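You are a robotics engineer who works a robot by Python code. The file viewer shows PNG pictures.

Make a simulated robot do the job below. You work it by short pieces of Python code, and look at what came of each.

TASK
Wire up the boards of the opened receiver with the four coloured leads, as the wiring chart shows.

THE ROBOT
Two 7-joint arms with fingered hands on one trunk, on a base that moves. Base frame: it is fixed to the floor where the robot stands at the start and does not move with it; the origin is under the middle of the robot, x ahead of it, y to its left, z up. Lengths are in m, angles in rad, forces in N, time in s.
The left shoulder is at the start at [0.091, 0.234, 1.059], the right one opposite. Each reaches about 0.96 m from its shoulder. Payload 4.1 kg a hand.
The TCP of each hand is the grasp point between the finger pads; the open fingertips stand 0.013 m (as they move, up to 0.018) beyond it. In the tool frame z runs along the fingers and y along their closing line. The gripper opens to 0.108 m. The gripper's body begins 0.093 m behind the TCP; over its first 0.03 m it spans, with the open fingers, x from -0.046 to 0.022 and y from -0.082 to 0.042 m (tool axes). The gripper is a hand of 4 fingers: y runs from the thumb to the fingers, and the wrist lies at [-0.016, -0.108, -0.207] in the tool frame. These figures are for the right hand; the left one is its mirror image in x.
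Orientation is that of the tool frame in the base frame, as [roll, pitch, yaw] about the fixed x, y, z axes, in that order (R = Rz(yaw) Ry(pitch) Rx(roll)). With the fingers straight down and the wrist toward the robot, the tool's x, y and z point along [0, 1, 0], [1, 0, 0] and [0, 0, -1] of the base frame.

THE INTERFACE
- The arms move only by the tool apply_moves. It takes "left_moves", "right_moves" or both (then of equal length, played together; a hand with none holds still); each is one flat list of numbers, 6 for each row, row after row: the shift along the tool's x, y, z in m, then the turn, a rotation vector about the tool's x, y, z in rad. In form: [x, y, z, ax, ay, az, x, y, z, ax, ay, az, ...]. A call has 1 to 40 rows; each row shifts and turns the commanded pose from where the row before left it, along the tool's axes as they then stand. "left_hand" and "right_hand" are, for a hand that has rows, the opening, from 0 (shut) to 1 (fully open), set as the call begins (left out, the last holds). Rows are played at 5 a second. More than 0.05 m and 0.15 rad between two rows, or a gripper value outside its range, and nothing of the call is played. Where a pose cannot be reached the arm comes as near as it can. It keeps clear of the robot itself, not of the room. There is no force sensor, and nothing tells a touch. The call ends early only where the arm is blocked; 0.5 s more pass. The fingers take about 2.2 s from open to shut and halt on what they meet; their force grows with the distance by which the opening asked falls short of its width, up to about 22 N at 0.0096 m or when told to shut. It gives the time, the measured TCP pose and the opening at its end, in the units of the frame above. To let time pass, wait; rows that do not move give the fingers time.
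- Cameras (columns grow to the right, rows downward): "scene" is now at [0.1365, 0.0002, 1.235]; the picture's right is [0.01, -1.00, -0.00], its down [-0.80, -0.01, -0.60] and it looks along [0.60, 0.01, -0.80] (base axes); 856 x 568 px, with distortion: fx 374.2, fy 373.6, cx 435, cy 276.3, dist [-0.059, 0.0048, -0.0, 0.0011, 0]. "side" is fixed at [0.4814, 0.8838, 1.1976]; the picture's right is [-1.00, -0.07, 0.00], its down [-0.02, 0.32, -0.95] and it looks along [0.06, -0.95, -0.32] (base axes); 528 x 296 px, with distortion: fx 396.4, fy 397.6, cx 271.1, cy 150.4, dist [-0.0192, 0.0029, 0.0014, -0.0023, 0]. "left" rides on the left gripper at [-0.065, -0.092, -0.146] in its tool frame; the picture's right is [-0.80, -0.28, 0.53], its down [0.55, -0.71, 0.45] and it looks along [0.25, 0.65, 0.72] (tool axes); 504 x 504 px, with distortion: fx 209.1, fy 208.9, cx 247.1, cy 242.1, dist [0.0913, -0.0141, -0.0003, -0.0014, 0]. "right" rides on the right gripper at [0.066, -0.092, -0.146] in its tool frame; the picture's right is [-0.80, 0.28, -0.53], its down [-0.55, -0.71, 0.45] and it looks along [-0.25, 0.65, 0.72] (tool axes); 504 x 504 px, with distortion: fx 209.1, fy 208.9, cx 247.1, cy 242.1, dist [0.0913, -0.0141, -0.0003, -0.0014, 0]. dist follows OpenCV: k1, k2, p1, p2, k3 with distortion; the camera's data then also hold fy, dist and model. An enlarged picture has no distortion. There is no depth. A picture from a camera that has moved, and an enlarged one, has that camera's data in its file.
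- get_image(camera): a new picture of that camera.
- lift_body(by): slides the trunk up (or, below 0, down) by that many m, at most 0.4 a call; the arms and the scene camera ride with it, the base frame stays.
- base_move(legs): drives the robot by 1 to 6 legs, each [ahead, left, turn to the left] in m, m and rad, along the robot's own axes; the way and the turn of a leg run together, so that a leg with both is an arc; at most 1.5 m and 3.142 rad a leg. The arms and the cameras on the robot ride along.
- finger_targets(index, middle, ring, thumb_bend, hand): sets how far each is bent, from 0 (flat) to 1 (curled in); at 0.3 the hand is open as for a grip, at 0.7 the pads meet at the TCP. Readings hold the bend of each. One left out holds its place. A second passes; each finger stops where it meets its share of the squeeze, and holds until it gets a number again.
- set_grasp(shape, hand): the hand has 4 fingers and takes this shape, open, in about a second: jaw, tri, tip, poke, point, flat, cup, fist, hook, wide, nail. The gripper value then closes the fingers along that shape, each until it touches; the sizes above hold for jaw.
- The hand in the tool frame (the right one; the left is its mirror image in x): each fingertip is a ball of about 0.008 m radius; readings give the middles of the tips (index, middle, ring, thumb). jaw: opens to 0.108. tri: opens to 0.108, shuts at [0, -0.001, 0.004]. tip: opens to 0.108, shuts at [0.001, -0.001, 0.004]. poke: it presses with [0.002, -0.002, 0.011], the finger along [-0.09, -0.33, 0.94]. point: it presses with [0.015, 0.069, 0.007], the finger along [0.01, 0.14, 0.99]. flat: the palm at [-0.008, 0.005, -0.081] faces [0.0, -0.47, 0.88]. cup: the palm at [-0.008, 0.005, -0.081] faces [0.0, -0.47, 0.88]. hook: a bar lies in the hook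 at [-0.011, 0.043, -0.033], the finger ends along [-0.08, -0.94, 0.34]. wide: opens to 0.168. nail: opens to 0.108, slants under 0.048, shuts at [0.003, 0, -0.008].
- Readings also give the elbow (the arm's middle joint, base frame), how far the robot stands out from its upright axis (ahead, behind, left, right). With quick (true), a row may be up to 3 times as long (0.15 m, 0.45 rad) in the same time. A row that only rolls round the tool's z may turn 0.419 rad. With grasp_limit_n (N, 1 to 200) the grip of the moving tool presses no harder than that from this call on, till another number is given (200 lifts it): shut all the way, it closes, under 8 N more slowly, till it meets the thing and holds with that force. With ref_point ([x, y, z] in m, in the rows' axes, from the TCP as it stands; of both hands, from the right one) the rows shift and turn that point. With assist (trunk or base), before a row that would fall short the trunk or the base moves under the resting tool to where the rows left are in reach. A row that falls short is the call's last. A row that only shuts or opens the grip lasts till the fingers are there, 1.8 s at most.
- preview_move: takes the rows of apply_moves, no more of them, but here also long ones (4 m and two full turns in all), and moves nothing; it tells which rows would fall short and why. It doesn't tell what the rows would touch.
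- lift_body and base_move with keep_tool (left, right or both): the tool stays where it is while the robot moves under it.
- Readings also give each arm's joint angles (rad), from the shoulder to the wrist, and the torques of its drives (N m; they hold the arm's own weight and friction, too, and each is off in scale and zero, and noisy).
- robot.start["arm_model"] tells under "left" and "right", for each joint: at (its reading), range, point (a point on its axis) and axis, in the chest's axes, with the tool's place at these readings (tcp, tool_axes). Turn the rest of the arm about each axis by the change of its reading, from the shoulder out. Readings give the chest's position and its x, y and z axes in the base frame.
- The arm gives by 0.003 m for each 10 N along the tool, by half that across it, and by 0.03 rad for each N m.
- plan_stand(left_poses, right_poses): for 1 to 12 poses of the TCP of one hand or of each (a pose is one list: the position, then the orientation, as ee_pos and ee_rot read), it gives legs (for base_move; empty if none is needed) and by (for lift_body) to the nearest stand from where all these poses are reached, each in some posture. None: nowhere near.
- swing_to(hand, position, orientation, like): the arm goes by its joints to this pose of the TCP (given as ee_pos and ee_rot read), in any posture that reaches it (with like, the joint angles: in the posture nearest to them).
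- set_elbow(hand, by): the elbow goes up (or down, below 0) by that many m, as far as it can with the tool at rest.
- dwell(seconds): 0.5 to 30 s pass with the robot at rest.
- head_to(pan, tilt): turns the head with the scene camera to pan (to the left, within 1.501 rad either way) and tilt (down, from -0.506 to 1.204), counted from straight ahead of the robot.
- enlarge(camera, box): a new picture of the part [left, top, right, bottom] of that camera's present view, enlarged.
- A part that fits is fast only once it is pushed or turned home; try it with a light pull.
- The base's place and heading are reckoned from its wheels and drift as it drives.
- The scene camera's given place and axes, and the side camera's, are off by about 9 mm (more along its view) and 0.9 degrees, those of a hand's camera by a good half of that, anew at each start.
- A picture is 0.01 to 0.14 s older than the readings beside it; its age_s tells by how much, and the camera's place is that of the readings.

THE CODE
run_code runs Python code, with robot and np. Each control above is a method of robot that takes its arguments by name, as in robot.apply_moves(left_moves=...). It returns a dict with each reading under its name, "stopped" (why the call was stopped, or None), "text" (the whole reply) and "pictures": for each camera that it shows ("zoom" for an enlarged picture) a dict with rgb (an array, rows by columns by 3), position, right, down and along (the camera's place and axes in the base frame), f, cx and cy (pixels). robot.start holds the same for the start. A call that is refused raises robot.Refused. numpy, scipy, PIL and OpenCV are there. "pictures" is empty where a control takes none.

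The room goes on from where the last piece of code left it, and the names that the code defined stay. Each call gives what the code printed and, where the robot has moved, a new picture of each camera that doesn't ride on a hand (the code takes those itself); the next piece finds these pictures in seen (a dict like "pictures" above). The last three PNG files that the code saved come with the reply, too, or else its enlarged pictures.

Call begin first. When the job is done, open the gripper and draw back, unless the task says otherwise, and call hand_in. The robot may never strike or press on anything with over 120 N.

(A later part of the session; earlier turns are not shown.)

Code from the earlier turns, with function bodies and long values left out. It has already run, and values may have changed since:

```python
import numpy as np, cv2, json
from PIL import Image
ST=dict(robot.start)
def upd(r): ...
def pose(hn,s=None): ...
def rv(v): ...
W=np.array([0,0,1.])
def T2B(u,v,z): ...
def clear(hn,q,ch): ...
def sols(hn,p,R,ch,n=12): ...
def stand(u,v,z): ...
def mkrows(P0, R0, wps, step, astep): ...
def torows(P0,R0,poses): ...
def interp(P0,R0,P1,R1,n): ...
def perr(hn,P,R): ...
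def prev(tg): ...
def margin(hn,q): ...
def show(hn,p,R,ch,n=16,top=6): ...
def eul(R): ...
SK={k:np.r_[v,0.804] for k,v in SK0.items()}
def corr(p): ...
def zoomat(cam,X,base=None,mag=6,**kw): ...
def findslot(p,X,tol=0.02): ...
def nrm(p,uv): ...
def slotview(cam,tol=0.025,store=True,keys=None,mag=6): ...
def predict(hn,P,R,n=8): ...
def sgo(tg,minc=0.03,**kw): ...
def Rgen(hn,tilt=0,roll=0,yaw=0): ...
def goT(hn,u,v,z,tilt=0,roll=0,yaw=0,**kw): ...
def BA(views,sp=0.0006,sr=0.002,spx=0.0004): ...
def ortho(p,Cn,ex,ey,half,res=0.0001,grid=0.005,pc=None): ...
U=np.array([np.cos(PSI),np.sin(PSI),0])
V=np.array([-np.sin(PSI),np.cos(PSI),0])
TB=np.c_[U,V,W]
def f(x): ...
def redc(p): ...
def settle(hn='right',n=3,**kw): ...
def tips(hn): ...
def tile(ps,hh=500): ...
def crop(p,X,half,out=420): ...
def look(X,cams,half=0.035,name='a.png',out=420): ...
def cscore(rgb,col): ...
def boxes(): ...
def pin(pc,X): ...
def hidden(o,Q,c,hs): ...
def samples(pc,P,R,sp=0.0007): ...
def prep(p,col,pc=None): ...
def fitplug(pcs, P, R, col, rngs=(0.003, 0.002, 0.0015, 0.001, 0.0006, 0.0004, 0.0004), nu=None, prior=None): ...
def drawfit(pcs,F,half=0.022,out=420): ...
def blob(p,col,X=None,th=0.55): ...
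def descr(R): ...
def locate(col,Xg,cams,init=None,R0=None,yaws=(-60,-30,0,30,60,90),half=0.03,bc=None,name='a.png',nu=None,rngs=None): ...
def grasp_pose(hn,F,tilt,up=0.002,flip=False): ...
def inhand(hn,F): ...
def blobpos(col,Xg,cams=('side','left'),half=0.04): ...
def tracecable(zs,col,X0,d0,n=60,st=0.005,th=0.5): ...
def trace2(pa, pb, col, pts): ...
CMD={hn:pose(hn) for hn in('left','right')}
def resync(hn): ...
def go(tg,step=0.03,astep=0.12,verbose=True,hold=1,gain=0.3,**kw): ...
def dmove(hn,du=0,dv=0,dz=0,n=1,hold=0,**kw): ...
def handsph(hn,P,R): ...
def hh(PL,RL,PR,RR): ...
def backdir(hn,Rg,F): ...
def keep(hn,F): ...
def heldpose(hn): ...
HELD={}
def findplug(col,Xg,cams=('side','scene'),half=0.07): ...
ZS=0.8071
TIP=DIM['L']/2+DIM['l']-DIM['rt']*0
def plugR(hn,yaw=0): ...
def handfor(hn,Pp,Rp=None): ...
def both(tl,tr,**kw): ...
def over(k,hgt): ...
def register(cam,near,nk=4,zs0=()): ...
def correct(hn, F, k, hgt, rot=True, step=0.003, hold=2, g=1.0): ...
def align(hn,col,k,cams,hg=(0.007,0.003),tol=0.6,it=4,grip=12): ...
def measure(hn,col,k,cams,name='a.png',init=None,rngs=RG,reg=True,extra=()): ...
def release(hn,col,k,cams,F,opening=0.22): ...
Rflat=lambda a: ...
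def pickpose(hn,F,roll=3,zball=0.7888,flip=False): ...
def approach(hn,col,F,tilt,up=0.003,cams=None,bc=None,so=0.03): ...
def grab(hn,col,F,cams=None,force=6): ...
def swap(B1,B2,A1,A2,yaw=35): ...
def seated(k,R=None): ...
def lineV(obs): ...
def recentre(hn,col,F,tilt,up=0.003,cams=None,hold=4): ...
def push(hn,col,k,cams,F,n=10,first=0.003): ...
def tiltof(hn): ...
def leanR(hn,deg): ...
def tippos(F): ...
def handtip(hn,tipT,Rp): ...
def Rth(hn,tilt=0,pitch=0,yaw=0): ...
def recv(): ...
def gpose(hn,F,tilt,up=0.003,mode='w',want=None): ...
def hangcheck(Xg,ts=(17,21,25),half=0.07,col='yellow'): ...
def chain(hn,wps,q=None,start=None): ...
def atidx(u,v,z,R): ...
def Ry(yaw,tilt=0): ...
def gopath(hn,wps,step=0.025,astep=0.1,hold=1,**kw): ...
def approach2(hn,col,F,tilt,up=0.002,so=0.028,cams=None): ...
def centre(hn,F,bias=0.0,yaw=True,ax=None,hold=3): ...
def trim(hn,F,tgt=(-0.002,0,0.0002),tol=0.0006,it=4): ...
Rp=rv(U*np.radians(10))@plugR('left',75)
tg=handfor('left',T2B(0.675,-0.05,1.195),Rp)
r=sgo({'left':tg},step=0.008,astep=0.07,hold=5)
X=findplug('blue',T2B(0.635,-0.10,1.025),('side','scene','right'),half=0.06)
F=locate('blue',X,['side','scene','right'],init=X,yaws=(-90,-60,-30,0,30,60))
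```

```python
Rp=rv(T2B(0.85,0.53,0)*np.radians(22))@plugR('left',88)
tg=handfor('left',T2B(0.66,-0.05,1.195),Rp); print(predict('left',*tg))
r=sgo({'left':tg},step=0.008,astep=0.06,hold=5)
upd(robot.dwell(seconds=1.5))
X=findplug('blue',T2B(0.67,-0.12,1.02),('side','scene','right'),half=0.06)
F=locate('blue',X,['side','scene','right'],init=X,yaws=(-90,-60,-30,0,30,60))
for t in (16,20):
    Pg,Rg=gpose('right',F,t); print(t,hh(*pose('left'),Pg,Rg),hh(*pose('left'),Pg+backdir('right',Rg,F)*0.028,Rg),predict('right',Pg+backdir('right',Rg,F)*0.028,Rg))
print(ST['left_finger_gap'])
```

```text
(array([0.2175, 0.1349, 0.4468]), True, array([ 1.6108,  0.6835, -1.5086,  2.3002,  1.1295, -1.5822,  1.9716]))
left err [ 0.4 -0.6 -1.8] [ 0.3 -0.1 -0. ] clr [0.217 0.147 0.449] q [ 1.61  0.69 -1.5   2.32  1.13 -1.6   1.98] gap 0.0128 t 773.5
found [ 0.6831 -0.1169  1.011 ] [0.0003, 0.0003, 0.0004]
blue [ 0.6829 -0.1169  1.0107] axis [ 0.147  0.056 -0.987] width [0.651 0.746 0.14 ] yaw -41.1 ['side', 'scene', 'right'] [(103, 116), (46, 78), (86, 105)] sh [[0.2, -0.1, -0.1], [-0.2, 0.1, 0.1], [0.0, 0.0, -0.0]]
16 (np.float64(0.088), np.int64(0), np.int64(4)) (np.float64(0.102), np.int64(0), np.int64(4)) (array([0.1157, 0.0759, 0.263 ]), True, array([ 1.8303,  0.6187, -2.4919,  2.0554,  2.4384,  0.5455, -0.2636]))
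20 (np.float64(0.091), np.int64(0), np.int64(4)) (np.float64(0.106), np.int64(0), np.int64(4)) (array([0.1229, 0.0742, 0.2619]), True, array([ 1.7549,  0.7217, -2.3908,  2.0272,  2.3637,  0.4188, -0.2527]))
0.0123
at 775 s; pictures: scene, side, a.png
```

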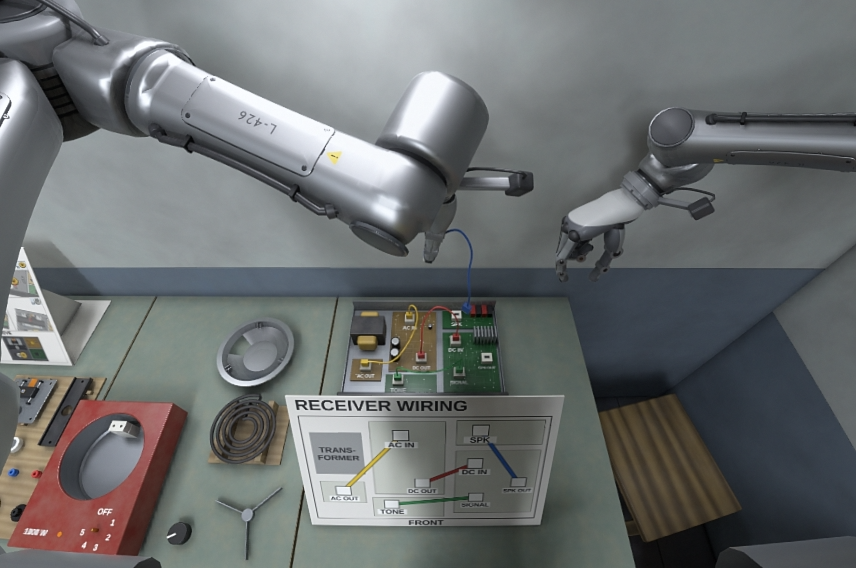

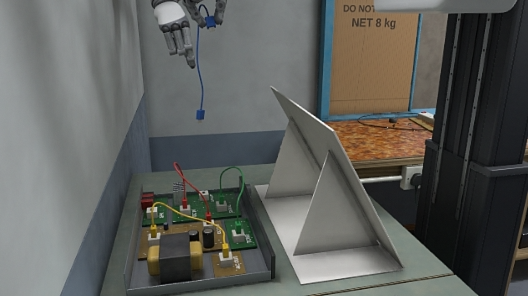

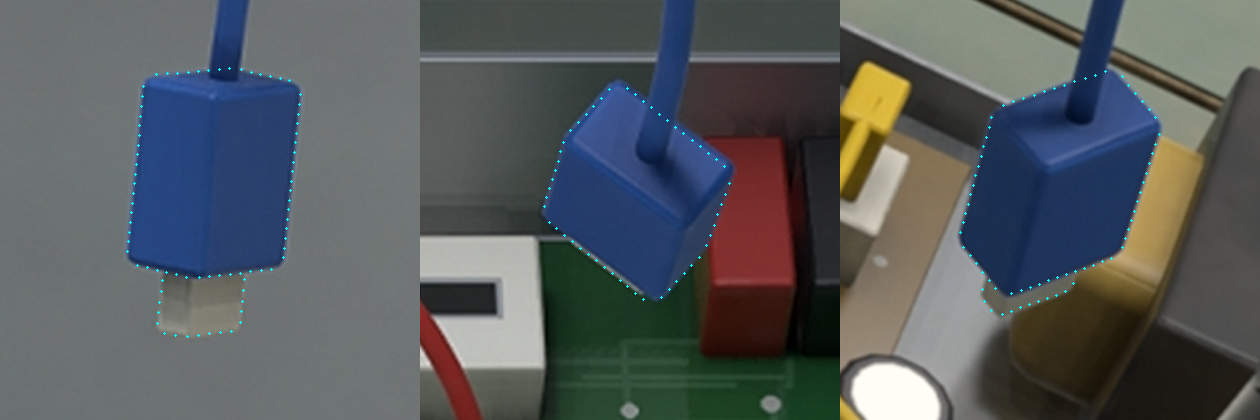

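```python
P,R=heldpose('left'); Fl=locate('blue',P,['side','left','right'],init=P,R0=R,yaws=(0,),name='b.png'); inhand('left',Fl)
print(np.array(ST['right_elbow'])@TB)
upd(robot.set_elbow(hand='right',by=-0.14)); resync('right'); print(np.array(ST['right_elbow'])@TB,np.round(ST['right_joint angles'],2))
Pg,Rg=gpose('right',F,16,0.002); bk=backdir('right',Rg,F)
q=chain('right',[(Pg+bk*0.028-Rg[:,1]*0.05,Rg),(Pg+bk*0.028,Rg),(Pg,Rg)])
```

```text
blue [ 0.6615 -0.0489  1.1938] axis [-0.173  0.426 -0.888] width [ 0.982  0.009 -0.187] yaw -89.5 ['side', 'left', 'right'] [(58, 110), (40, 80), (113, 133)] sh [[-0.1, -0.0, -0.1], [0.2, -0.2, 0.2], [-0.1, 0.2, -0.1]]
left plug in tool mm [ 1.3 -0.3  4.7] axis [ 0.35  -0.01   0.937] width [ 0.031 -0.999 -0.022] | tips in plug frame [[-1.5, -13.9, -1.4], [-1.9, 15.0, -0.8]] gap 0.0123
[ 0.5062 -0.5829  1.4617]
[ 0.4685 -0.5966  1.3199] [ 0.81  1.12 -0.79  1.87  1.95 -1.31 -0.71]
[ 0.672 -0.173  1.012] True [0.089 0.08  0.255] m 0.33 [ 0.45  0.94 -0.9   2.18  0.85 -0.8   0.37] elb [ 0.41 -0.58  1.2 ] wr [ 0.63 -0.31  1.19]
[ 0.704 -0.136  1.019] True [0.092 0.103 0.256] m 0.34 [ 0.55  0.83 -0.92  2.1   0.85 -0.84  0.39] elb [ 0.45 -0.54  1.19] wr [ 0.66 -0.28  1.2 ]
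[ 0.684 -0.117  1.017] True [0.1   0.106 0.26 ] m 0.37 [ 0.52  0.8  -0.93  2.14  0.77 -0.88  0.45] elb [ 0.44 -0.53  1.17] wr [ 0.64 -0.26  1.2 ]
at 777 s; pictures: scene, side, b.png
```

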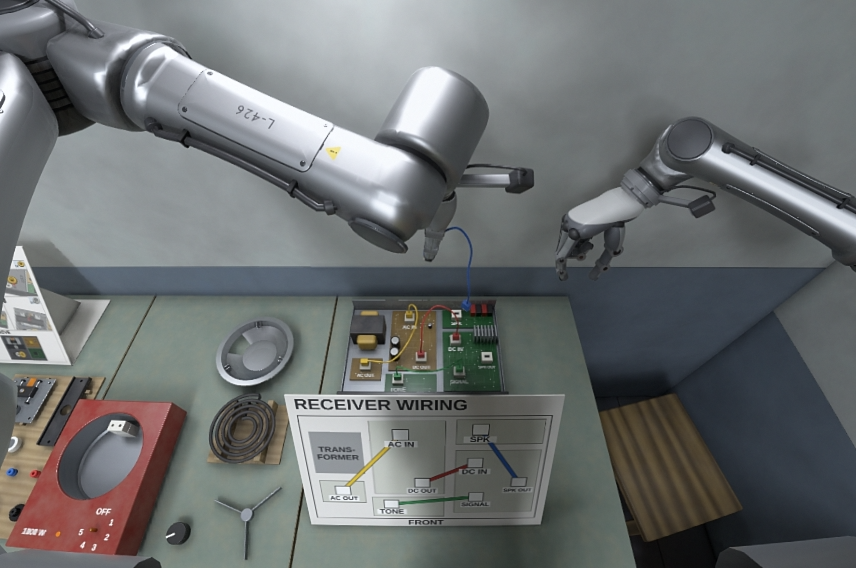

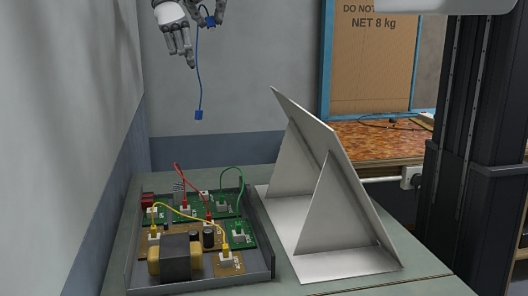

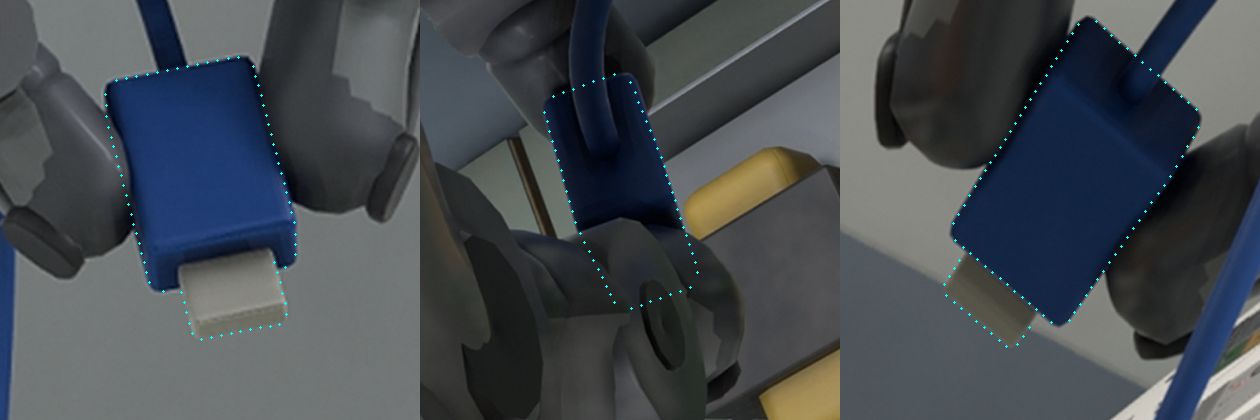

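```python
keep('left',Fl)
Pg,Rg=gpose('right',F,18,0.002); bk=backdir('right',Rg,F)
r=sgo({'right':(Pg+bk*0.028-Rg[:,1]*0.05,Rg)},hold=0,verbose=False)
F=approach2('right','blue',F,18,up=0.003)
tw=(tips('right')[[0,3]]-F['P'])@F['R']; print(tw.mean(0)*1000,(F['sh'][2]@F['R'])*1000)
```

```text
right err [-1.9 -1.4  1. ] [ 0.  -0.1 -0.1] clr [0.119 0.106 0.267] q [ 0.55  0.85 -0.89  2.12  0.91 -0.85  0.39] gap 0.0325 t 780.4
blue [ 0.6862 -0.1148  1.01  ] axis [ 0.152  0.049 -0.987] width [0.625 0.769 0.135] yaw -39.1 ['side', 'scene', 'right'] [(99, 117), (53, 78), (35, 80)] sh [[0.6, -0.1, -0.6], [-0.0, -0.7, 0.3], [-0.5, 0.7, 0.3]]
right err [-2.  -0.   0.9] [ 0.1 -0.  -0.1] clr [0.106 0.124 0.264] q [ 0.55  0.81 -0.92  2.15  0.84 -0.89  0.42] gap 0.0325 t 782.6
blue [ 0.6875 -0.1126  1.0089] axis [ 0.169  0.079 -0.982] width [0.568 0.807 0.163] yaw -35.1 ['side', 'scene', 'right'] [(64, 114), (52, 79), (57, 80)] sh [[0.1, -0.0, -0.4], [0.3, 0.5, 0.2], [-0.3, -0.5, 0.2]]
right plug in tool mm [-2.7  2.5  9.4] axis [-0.304  0.033  0.952] width [ 0.075  0.997 -0.01 ] | tips in plug frame [[-4.3, 21.5, 0.6], [-7.4, -26.2, -0.6]] gap 0.0325
[-5.8371 -2.3633 -0.0201] [-0.2759 -0.5728  0.0496]
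at 783 s; pictures: scene, side, a.png
```

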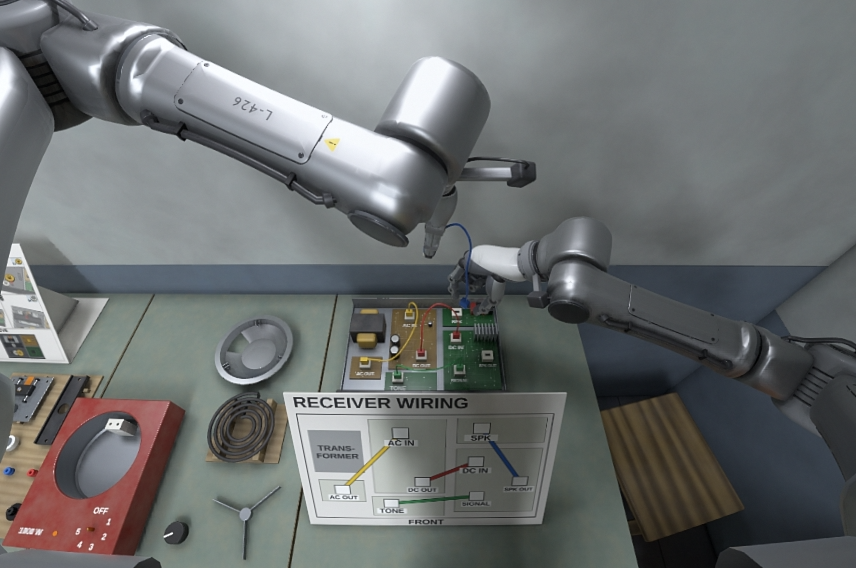

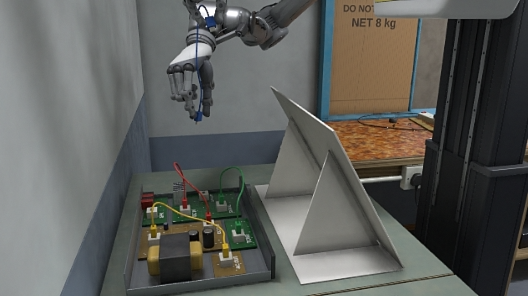

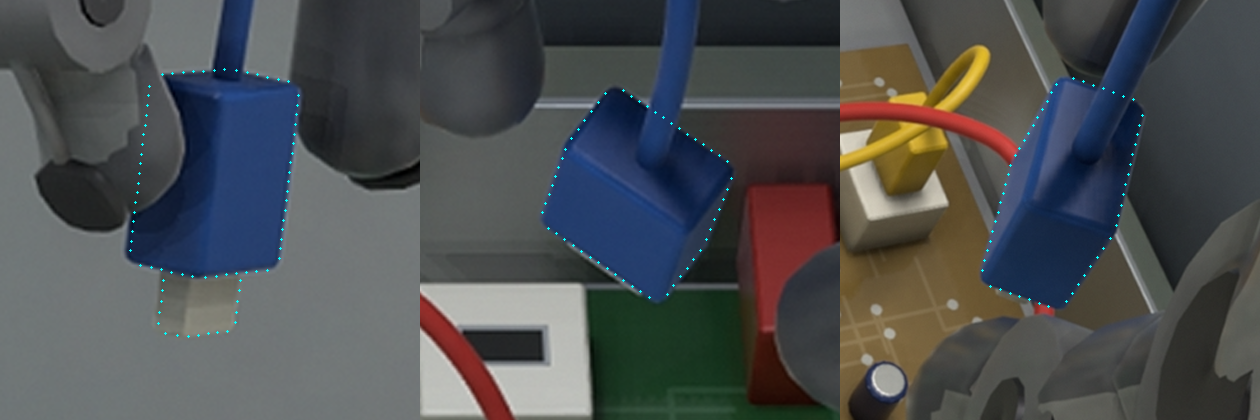

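```python
tw=((tips('right')[[0,3]]-F['P'])@F['R']).mean(0); e=np.array([-0.0025,0,0])-tw
dmove('right',*((F['R']@e)@TB),n=1,hold=2,right_hand=0.24)
F=locate('blue',F['P'],['side','scene','right'],init=F['P'],R0=F['R'],yaws=(0,)); inhand('right',F)
if trim('right',F,tgt=(-0.003,0,-0.0003),tol=0.0008,it=2): F=grab('right','blue',F)
P,R=heldpose('left'); Fl=locate('blue',P,['side','left','right'],init=P,R0=R,yaws=(0,),name='b.png'); inhand('left',Fl)
```

```text
blue [ 0.6864 -0.1142  1.0112] axis [ 0.159  0.087 -0.983] width [0.625 0.762 0.169] yaw -39.3 ['side', 'scene', 'right'] [(62, 118), (60, 78), (49, 80)] sh [[-0.2, -0.1, -0.5], [-0.2, 0.4, 0.0], [0.4, -0.3, 0.4]]
right plug in tool mm [-1.  -1.2  2.9] axis [-0.292  0.034  0.956] width [ 0.006  0.999 -0.034] | tips in plug frame [[1.0, 21.7, -1.2], [-0.2, -20.0, -0.2]] gap 0.0249
  off [ 0.4  0.8 -0.7]
  off [-1.6  0.6 -0.5]
blue [ 0.6856 -0.1131  1.0111] axis [ 0.152  0.064 -0.986] width [0.604 0.784 0.144] yaw -37.6 ['side', 'scene', 'right'] [(64, 115), (42, 78), (35, 80)] sh [[-0.2, 0.1, -0.5], [0.0, -0.0, 0.0], [0.2, -0.0, 0.5]]
right plug in tool mm [-0.4 -0.5  5.3] axis [-0.301  0.012  0.954] width [ 0.029  1.    -0.003] | tips in plug frame [[-0.5, 13.5, -0.7], [-2.5, -15.4, -0.4]] gap 0.0118
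blue [ 0.6608 -0.0494  1.1941] axis [-0.13   0.434 -0.891] width [-0.987  0.029  0.159] yaw 88.3 ['side', 'left'] [(80, 111), (40, 79)] sh [[-0.1, -0.2, -0.3], [0.1, 0.2, 0.3]]
left plug in tool mm [ 0.5 -1.1  4.4] axis [0.357 0.032 0.933] width [ 0.066 -0.998  0.009] | tips in plug frame [[-0.4, -13.1, -0.3], [-2.0, 13.8, -1.2]] gap 0.0124
at 786 s; pictures: scene, side, a.png, b.png
```

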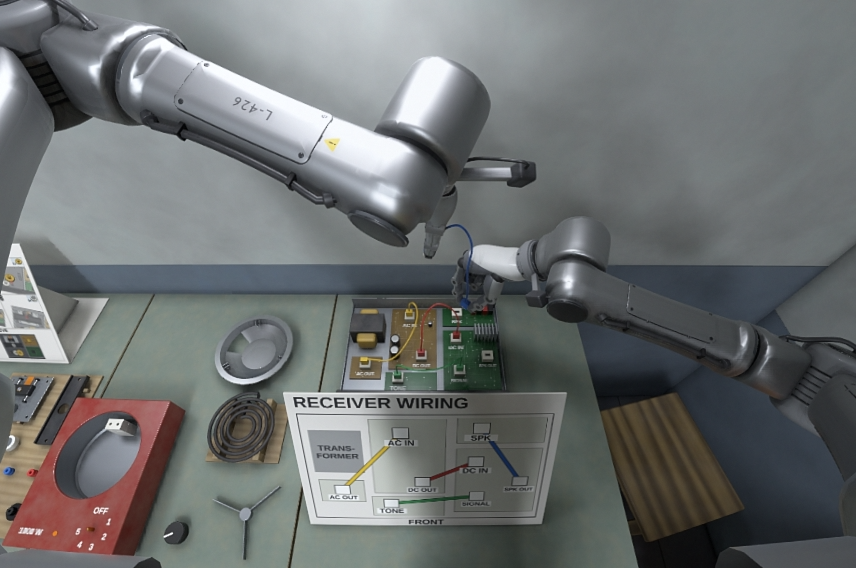

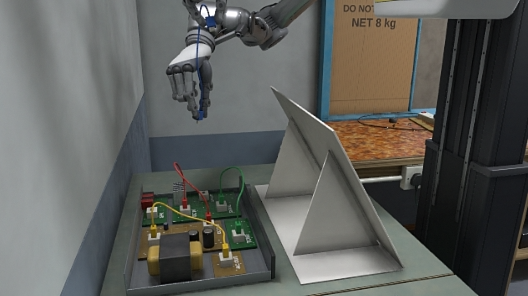

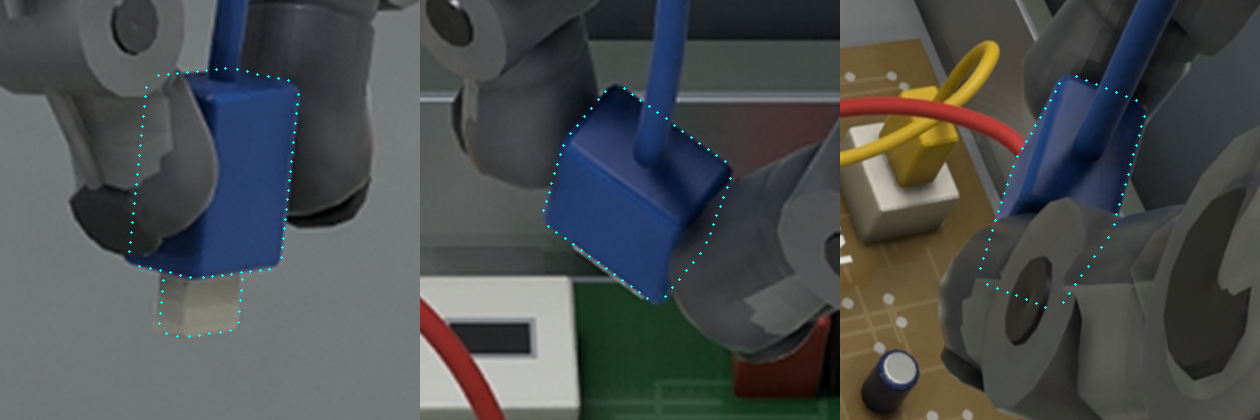

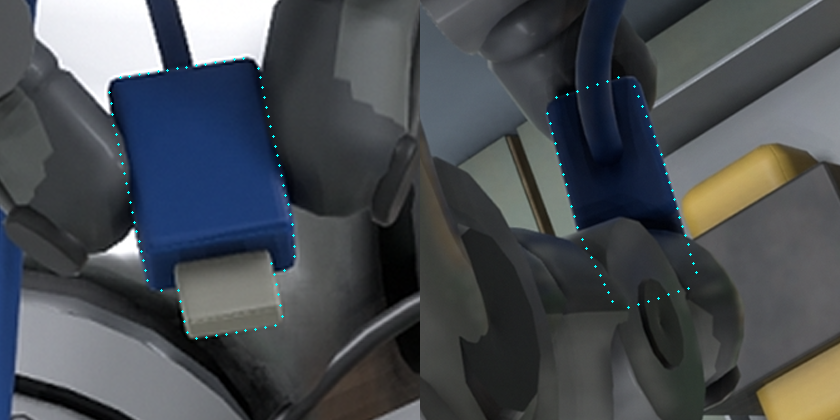

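```python
def RP(yaw=0): return rv(W*np.radians(yaw))@np.c_[-W,V,np.cross(-W,V)]
print(HELD['left'][1][:,1],HELD['right'][1][:,1])
for hn in ('left','right'):
    p_,R_=HELD[hn]
    if R_[1,1]*(1 if hn=='right' else -1)<0: HELD[hn]=(p_,R_@np.diag([1,-1,-1]))
steps=[(handfor('left',T2B(0.665,-0.04,1.125),RP(52)),handfor('right',T2B(0.68,-0.165,1.005),RP(-22))),
       (handfor('left',T2B(0.67,-0.04,1.02),RP(18)),handfor('right',T2B(0.68,-0.18,0.935),RP(-5))),
       (handfor('left',T2B(0.675,-0.065,0.945),RP(5)),handfor('right',over('spkout',0.022),RP(0)))]
chain('left',[s[0] for s in steps]); chain('right',[s[1] for s in steps])
for i,(tl,tr) in enumerate(steps):
    r=both(tl,tr,step=0.018,astep=0.09,hold=2 if i==2 else 0,verbose=i==2)
    if not r: break
if r:
    F=measure('right','blue','spkout',['scene','right','side']); inhand('right',F)
```

```text
[ 0.0312 -0.9993 -0.0224] [ 0.0285  0.9996 -0.0031]
[ 0.665 -0.04   1.13 ] True [0.164 0.132 0.371] m 0.14 [ 1.23  0.99 -1.52  2.3   0.73 -0.73  1.37] elb [0.54 0.42 1.38] wr [0.63 0.1  1.32]
[ 0.67  -0.04   1.025] True [0.145 0.11  0.267] m 0.25 [ 1.53  0.77 -1.92  1.94  1.93 -0.24 -0.08] elb [0.6  0.33 1.44] wr [0.71 0.09 1.21]
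[ 0.675 -0.065  0.95 ] True [0.129 0.076 0.191] m 0.61 [ 1.27  0.62 -1.67  1.64  2.04 -0.57 -0.5 ] elb [0.61 0.3  1.33] wr [0.75 0.05 1.14]
[ 0.681 -0.165  1.01 ] True [0.109 0.114 0.253] m 0.40 [ 0.74  0.92 -0.99  1.99  1.44 -0.94 -0.04] elb [ 0.49 -0.55  1.24] wr [ 0.71 -0.29  1.2 ]
[ 0.681 -0.18   0.94 ] True [0.125 0.078 0.183] m 0.55 [ 0.75  0.81 -1.04  1.74  1.64 -1.05 -0.55] elb [ 0.5  -0.52  1.22] wr [ 0.75 -0.29  1.13]
[ 0.683 -0.178  0.851] True [0.123 0.067 0.094] m 0.80 [ 0.72  0.66 -1.08  1.47  1.66 -1.05 -0.81] elb [ 0.51 -0.48  1.18] wr [ 0.76 -0.29  1.04]
hand gap 0.078
hand gap 0.069
hand gap 0.047
left err [-1.6 -0.6 -0.7] [-0.1  0.1 -0.1] clr [0.127 0.08  0.194] q [ 1.23  0.63 -1.62  1.66  1.96 -0.59 -0.45] gap 0.0149 t 793.4
right err [0.4 0.6 0.2] [-0.2  0.1  0. ] clr [0.129 0.07  0.098] q [ 0.71  0.67 -1.08  1.49  1.64 -1.05 -0.8 ] gap 0.0109 t 793.4
spkout: tip-slot mm [-0.7   0.47 20.99] lean u,v/yaw [-1.2  0.3  1.3] [(58, 81), (31, 80), (9, 99)] [96, 94, 98] t 793.4 gap 0.0109
right plug in tool mm [-0.  -0.7  6.7] axis [-0.283  0.02   0.959] width [ 0.053  0.999 -0.006] | tips in plug frame [[-2.1, 12.7, -0.8], [-3.9, -15.2, -0.0]] gap 0.0109
at 793 s; pictures: scene, side, a.png
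```

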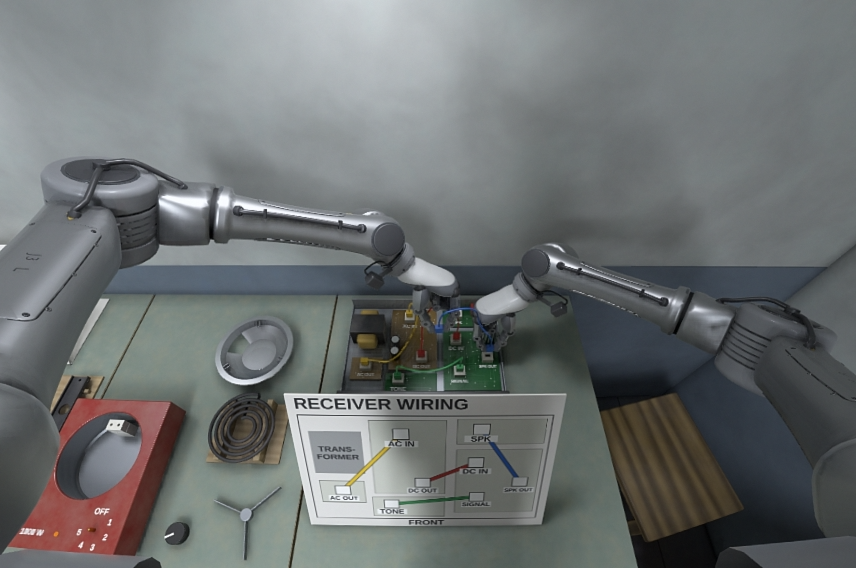

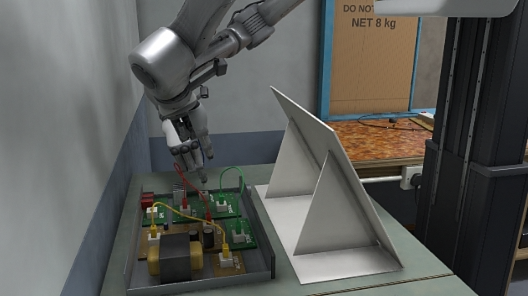

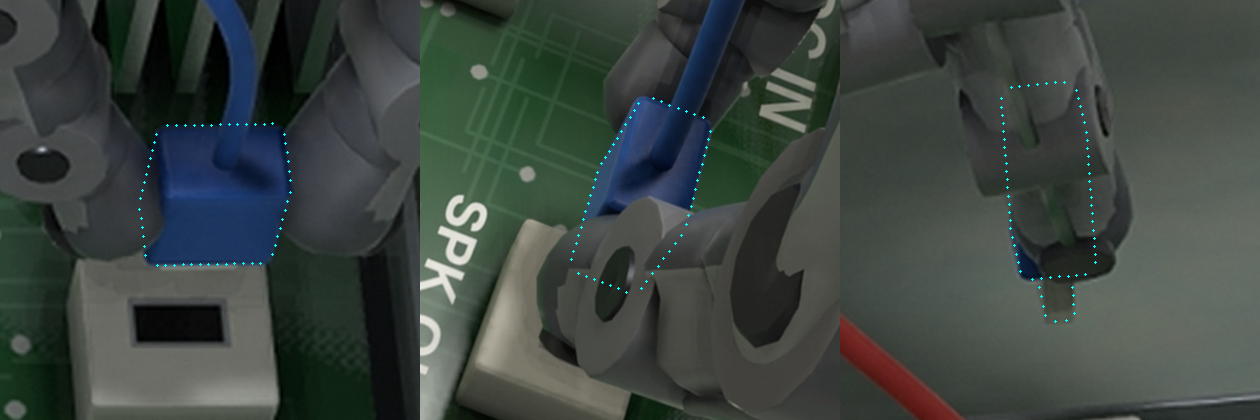

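```python
keep('right',F)
P,R=heldpose('left'); Fl=locate('blue',P,['side','scene','left'],init=P,R0=R,yaws=(0,),name='c.png'); inhand('left',Fl)
cams=['scene','right','side']
F=align('right','blue','spkout',cams,grip=10,it=3,tol=0.7)
zs=look(SK['spkout']+W*0.003,['scene','side'],half=0.013,name='b.png',out=420)
```

```text
blue [ 0.6731 -0.0659  0.9445] axis [-0.008 -0.03  -1.   ] width [-0.057  0.998 -0.029] yaw 3.3 ['side', 'scene', 'left'] [(12, 99), (82, 95), (39, 80)] sh [[0.2, 0.1, -0.2], [-0.3, 0.0, -0.3], [0.2, -0.1, 0.4]]
left plug in tool mm [ 0.9 -0.1  4.7] axis [0.34  0.018 0.94 ] width [ 0.068 -0.998 -0.006] | tips in plug frame [[-1.0, -13.1, -0.2], [-2.2, 14.8, -1.7]] gap 0.0149
spkout: tip-slot mm [-0.48 -0.6   7.78] lean u,v/yaw [ 0.1 -1.5 -1.1] [(49, 81), (35, 80), (10, 99)] [88, 89, 94] t 794.7 gap 0.0095
spkout: tip-slot mm [-1.14  0.51  5.66] lean u,v/yaw [ 0.2 -1.3 -1.4] [(51, 81), (33, 80), (10, 99)] [94, 72, 67] t 797.0 gap 0.0097
spkout: tip-slot mm [-1.68 -0.25  3.54] lean u,v/yaw [-2.  -1.9 -2.6] [(54, 83), (39, 85), (8, 98)] [100, 101, 98, 66, 101] t 798.1 gap 0.0105
spkout: tip-slot mm [-1.55 -0.51  2.79] lean u,v/yaw [-4.4 -1.1 -0.8] [(57, 98), (41, 82), (8, 98)] [92, 106, 105, 106, 103] t 799.2 gap 0.0106
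right plug in tool mm [ 2.  -1.2  5.7] axis [-0.211  0.     0.977] width [0.032 0.999 0.006] | tips in plug frame [[-1.9, 13.0, 1.9], [-2.2, -14.9, 1.7]] gap 0.0106
[20.85, 6.0, 7.29, 2.98, -0.14, 0.28, 0.0]
at 799 s; pictures: scene, side, c.png, a.png, b.png
```

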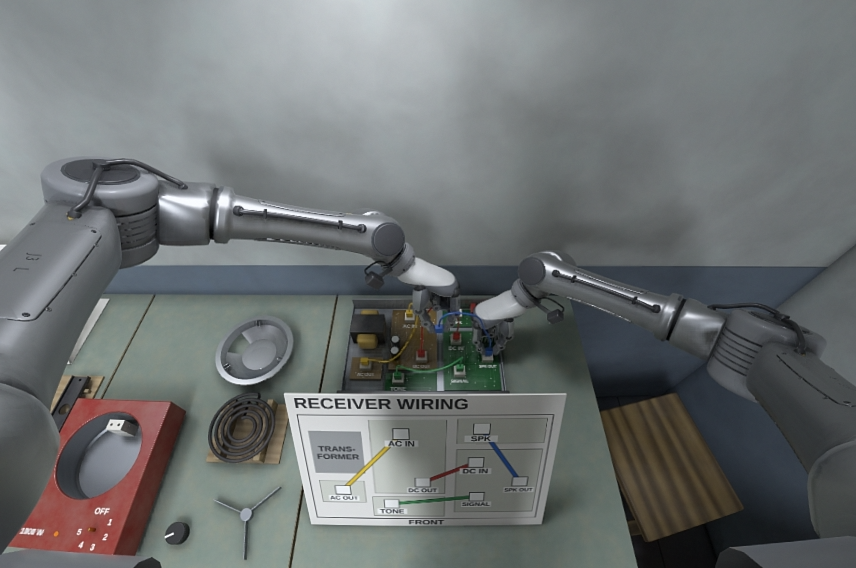

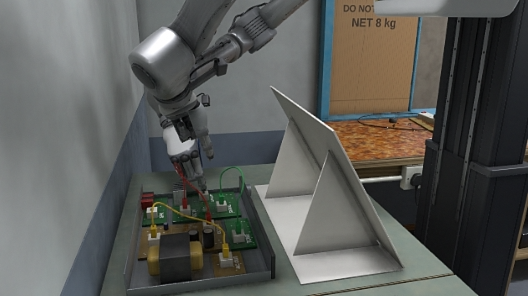

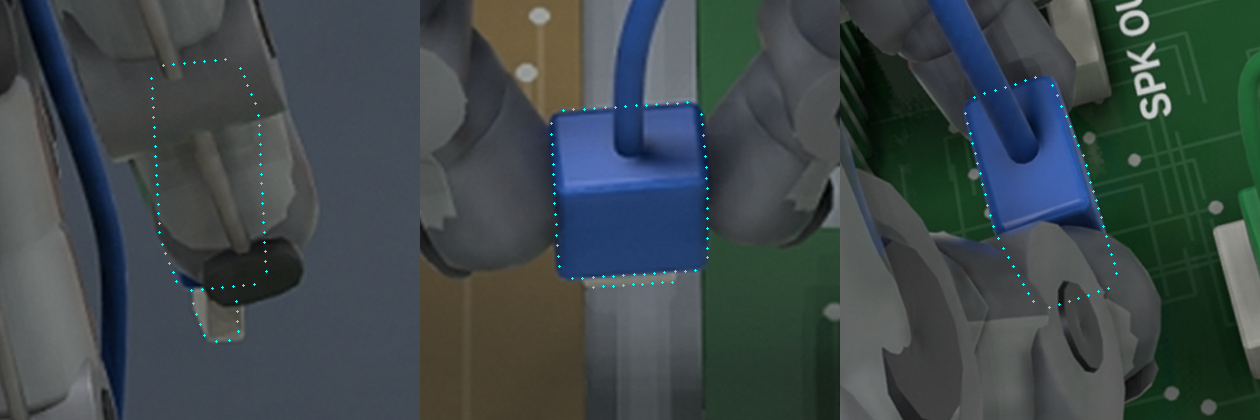

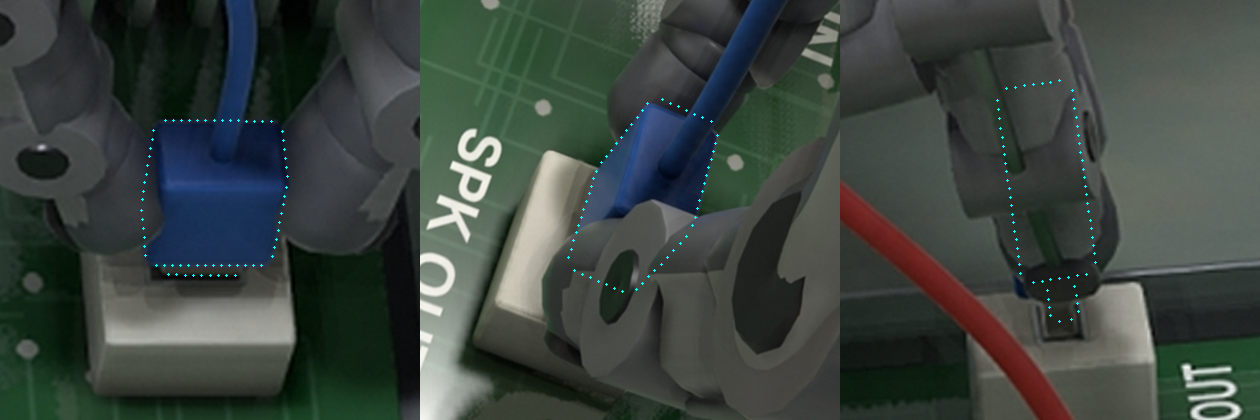

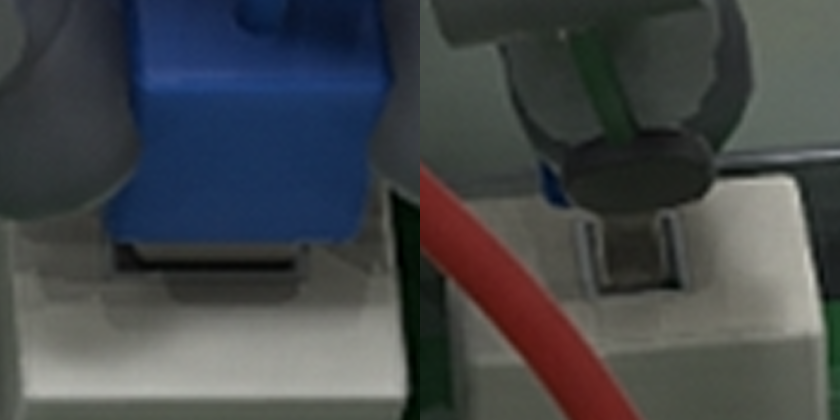

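```python
def mpush(hn,k,n=5,d0=(0,0),grip=12,maxlag=5.5):
    settle(hn,1,**{hn+'_hand':0,'grasp_limit_n':grip})
    tq0=np.array(ST[hn+'_joint torques']); ims=[]; p0=pose(hn)[0]
    for i in range(n):
        dmove(hn,*(d0 if i==0 else (0,0)),-0.002,n=1,hold=2)
        lag=(pose(hn)[0]-CMD[hn][0])@TB*1000; mv=(pose(hn)[0]-p0)@TB*1000
        zs=look(SK[k]+W*0.006,['scene','side'],half=0.02,name='b.png',out=330); ims.append(np.array(Image.open('b.png')))
        print('moved',mv.round(1),'lag',lag.round(1),'dq',(np.array(ST[hn+'_joint torques'])-tq0).round(1)[:5],ST[hn+'_finger_gap'])
        if lag[2]>maxlag or mv[2]<-9: break
    Image.fromarray(np.hstack([np.vstack([im[:,:330],im[:,330:]]) for im in ims])).save('b.png')
mpush('right','spkout',n=6,d0=(0,0.0003))
F=measure('right','blue','spkout',cams,init=seated('spkout')); inhand('right',F)
```

```text
moved [ 0.3  0.5 -2.6] lag [-0.8 -0.1  1.4] dq [-1.2 -0.3 -0.9 -1.2 -0.4] 0.0107
moved [ 1.2 -1.  -4.3] lag [ 0.1 -1.7  1.7] dq [-2.2 -0.3 -1.3 -1.6 -0.5] 0.0107
moved [ 0.5  0.5 -4. ] lag [-0.6 -0.2  4. ] dq [-2.8  0.2 -2.5 -2.1 -0.8] 0.0104
moved [ 2.6  0.3 -4.9] lag [ 1.5 -0.3  5.1] dq [-4.2  0.1 -3.  -2.3 -0.8] 0.0115
moved [ 2.4  1.3 -5. ] lag [1.3 0.6 7. ] dq [-4.5 -0.7 -3.6 -2.8 -0.8] 0.011
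spkout: tip-slot mm [ 1.06 -0.66 -1.61] lean u,v/yaw [ 2.3 -4.7 -0.1] [(37, 81), (23, 84), (7, 99)] [58, 42, 38, 67, 56] t 804.9 gap 0.011
right plug in tool mm [ 3.9 -1.5  5.5] axis [-0.326 -0.058  0.944] width [0.025 0.997 0.07 ] | tips in plug frame [[-1.6, 13.2, 1.8], [-0.3, -14.7, 3.5]] gap 0.011
at 805 s; pictures: scene, side, b.png, a.png
```

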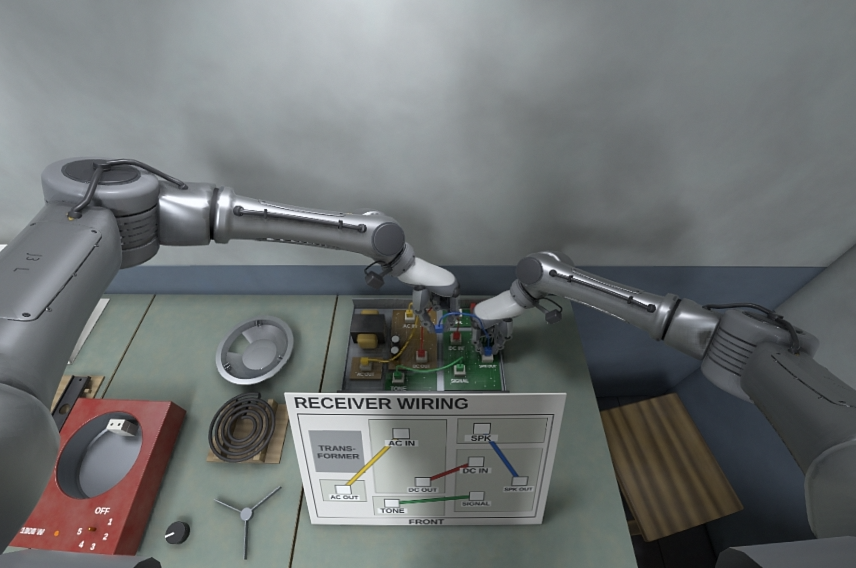

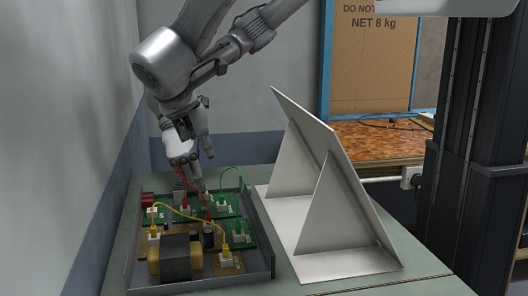

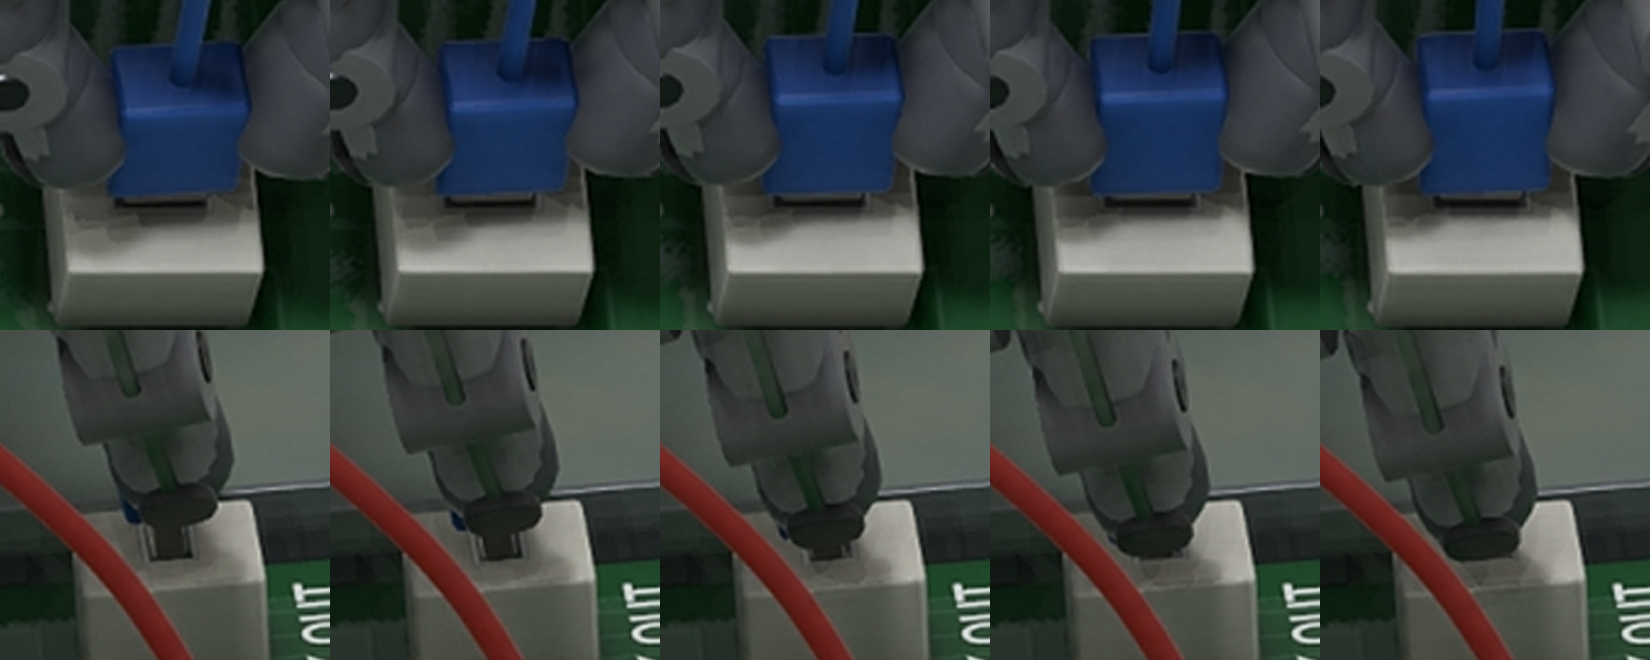

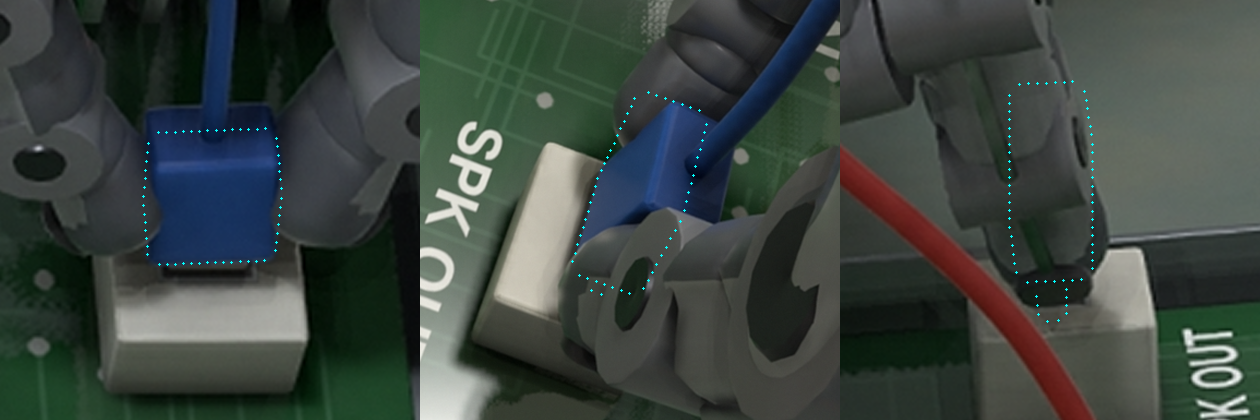

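```python
dmove('right',-0.001,0,0.0035,n=1,hold=2); print((pose('right')[0]-CMD['right'][0])@TB*1000)
def leaninits(k,depths=(-0.0015,-0.003),leans=(-5,-10,-14),lv=0):
    out=[]
    for d in depths:
        for l in leans:
            R=rv(U*np.radians(lv))@rv(V*np.radians(-l))@RP(); out.append((np.r_[SK[k][:2],ZS+d]-R[:,0]*TIP,R))
    return out
ex=leaninits('spkout',lv=-3)
F=measure('right','blue','spkout',cams,init=ex[1],extra=ex); inhand('right',F)
```

```text
[0.9732 1.3907 3.6836]
spkout: tip-slot mm [-0.71  0.28 -0.77] lean u,v/yaw [-9.7 -3.1  1.5] [(57, 103), (43, 87), (8, 100)] [107, 108, 107, 90, 106, 107, 84, 106, 107, 75, 107] t 805.7 gap 0.0108
right plug in tool mm [ 1.1 -1.7  4.3] axis [-0.122 -0.04   0.992] width [0.06  0.997 0.047] | tips in plug frame [[-0.6, 13.6, -1.1], [-0.5, -14.3, -0.0]] gap 0.0108
at 806 s; pictures: scene, side, a.png
```

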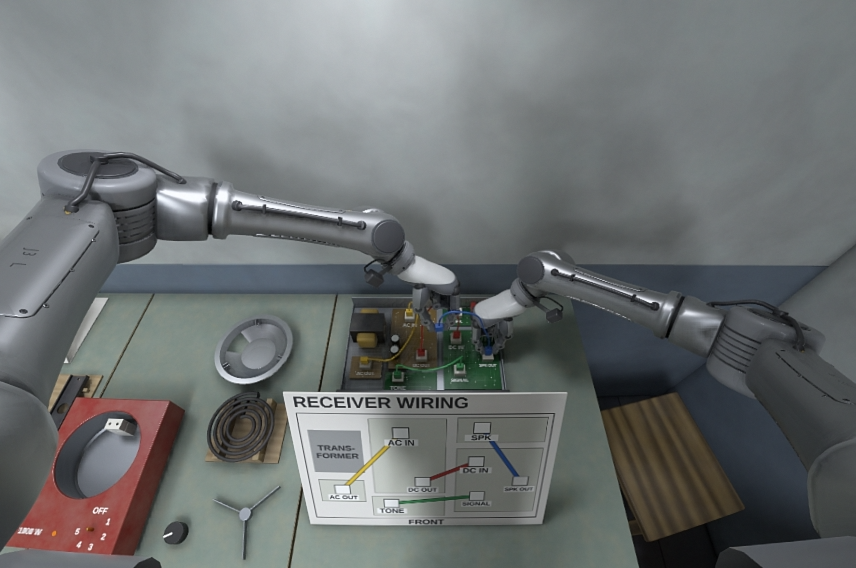

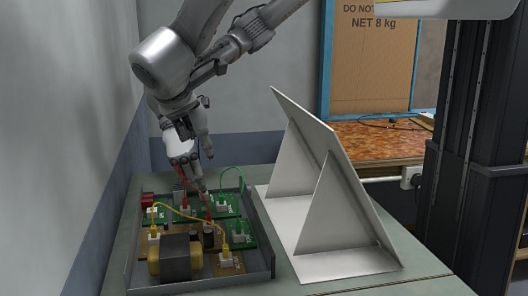

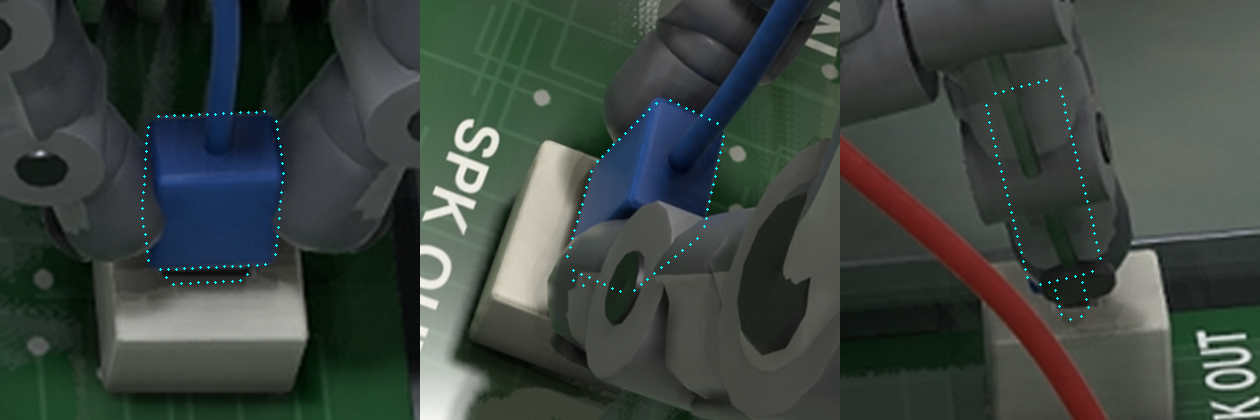

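```python
keep('right',F); resync('right')
tip=F['P']+F['R'][:,0]*TIP; dR=RP()@F['R'].T; P,R=CMD['right']
go({'right':(tip+dR@(P-tip)-W*0.001+U*0.0003,dR@R)},step=0.002,astep=0.045,hold=3,gain=0)
ex=leaninits('spkout',leans=(-4,0,4))
F=measure('right','blue','spkout',cams,extra=ex); inhand('right',F); print((pose('right')[0]-CMD['right'][0])@TB*1000)
zs=look(SK['spkout']+W*0.003,['scene','side'],half=0.013,name='b.png',out=420)
```

```text
right err [-0.4 -1.1  0.5] [-0.1  0.1 -0.3] clr [0.111 0.113 0.076] q [ 0.62  0.71 -1.09  1.6   1.48 -0.85 -0.79] gap 0.0107 t 807.5
spkout: tip-slot mm [ 1.4   0.13 -3.95] lean u,v/yaw [1.7 1.4 1.2] [(54, 80), (43, 84), (10, 99)] [100, 99, 93, 95, 107, 96, 94, 96, 95, 66, 95] t 807.5 gap 0.0107
right plug in tool mm [-0.9 -1.2  6.8] axis [-0.152 -0.012  0.988] width [0.09  0.996 0.025] | tips in plug frame [[-3.1, 13.2, -2.3], [-3.6, -14.7, -2.0]] gap 0.0107
[-0.3595 -1.1004  0.5167]
at 807 s; pictures: scene, side, a.png, b.png
```

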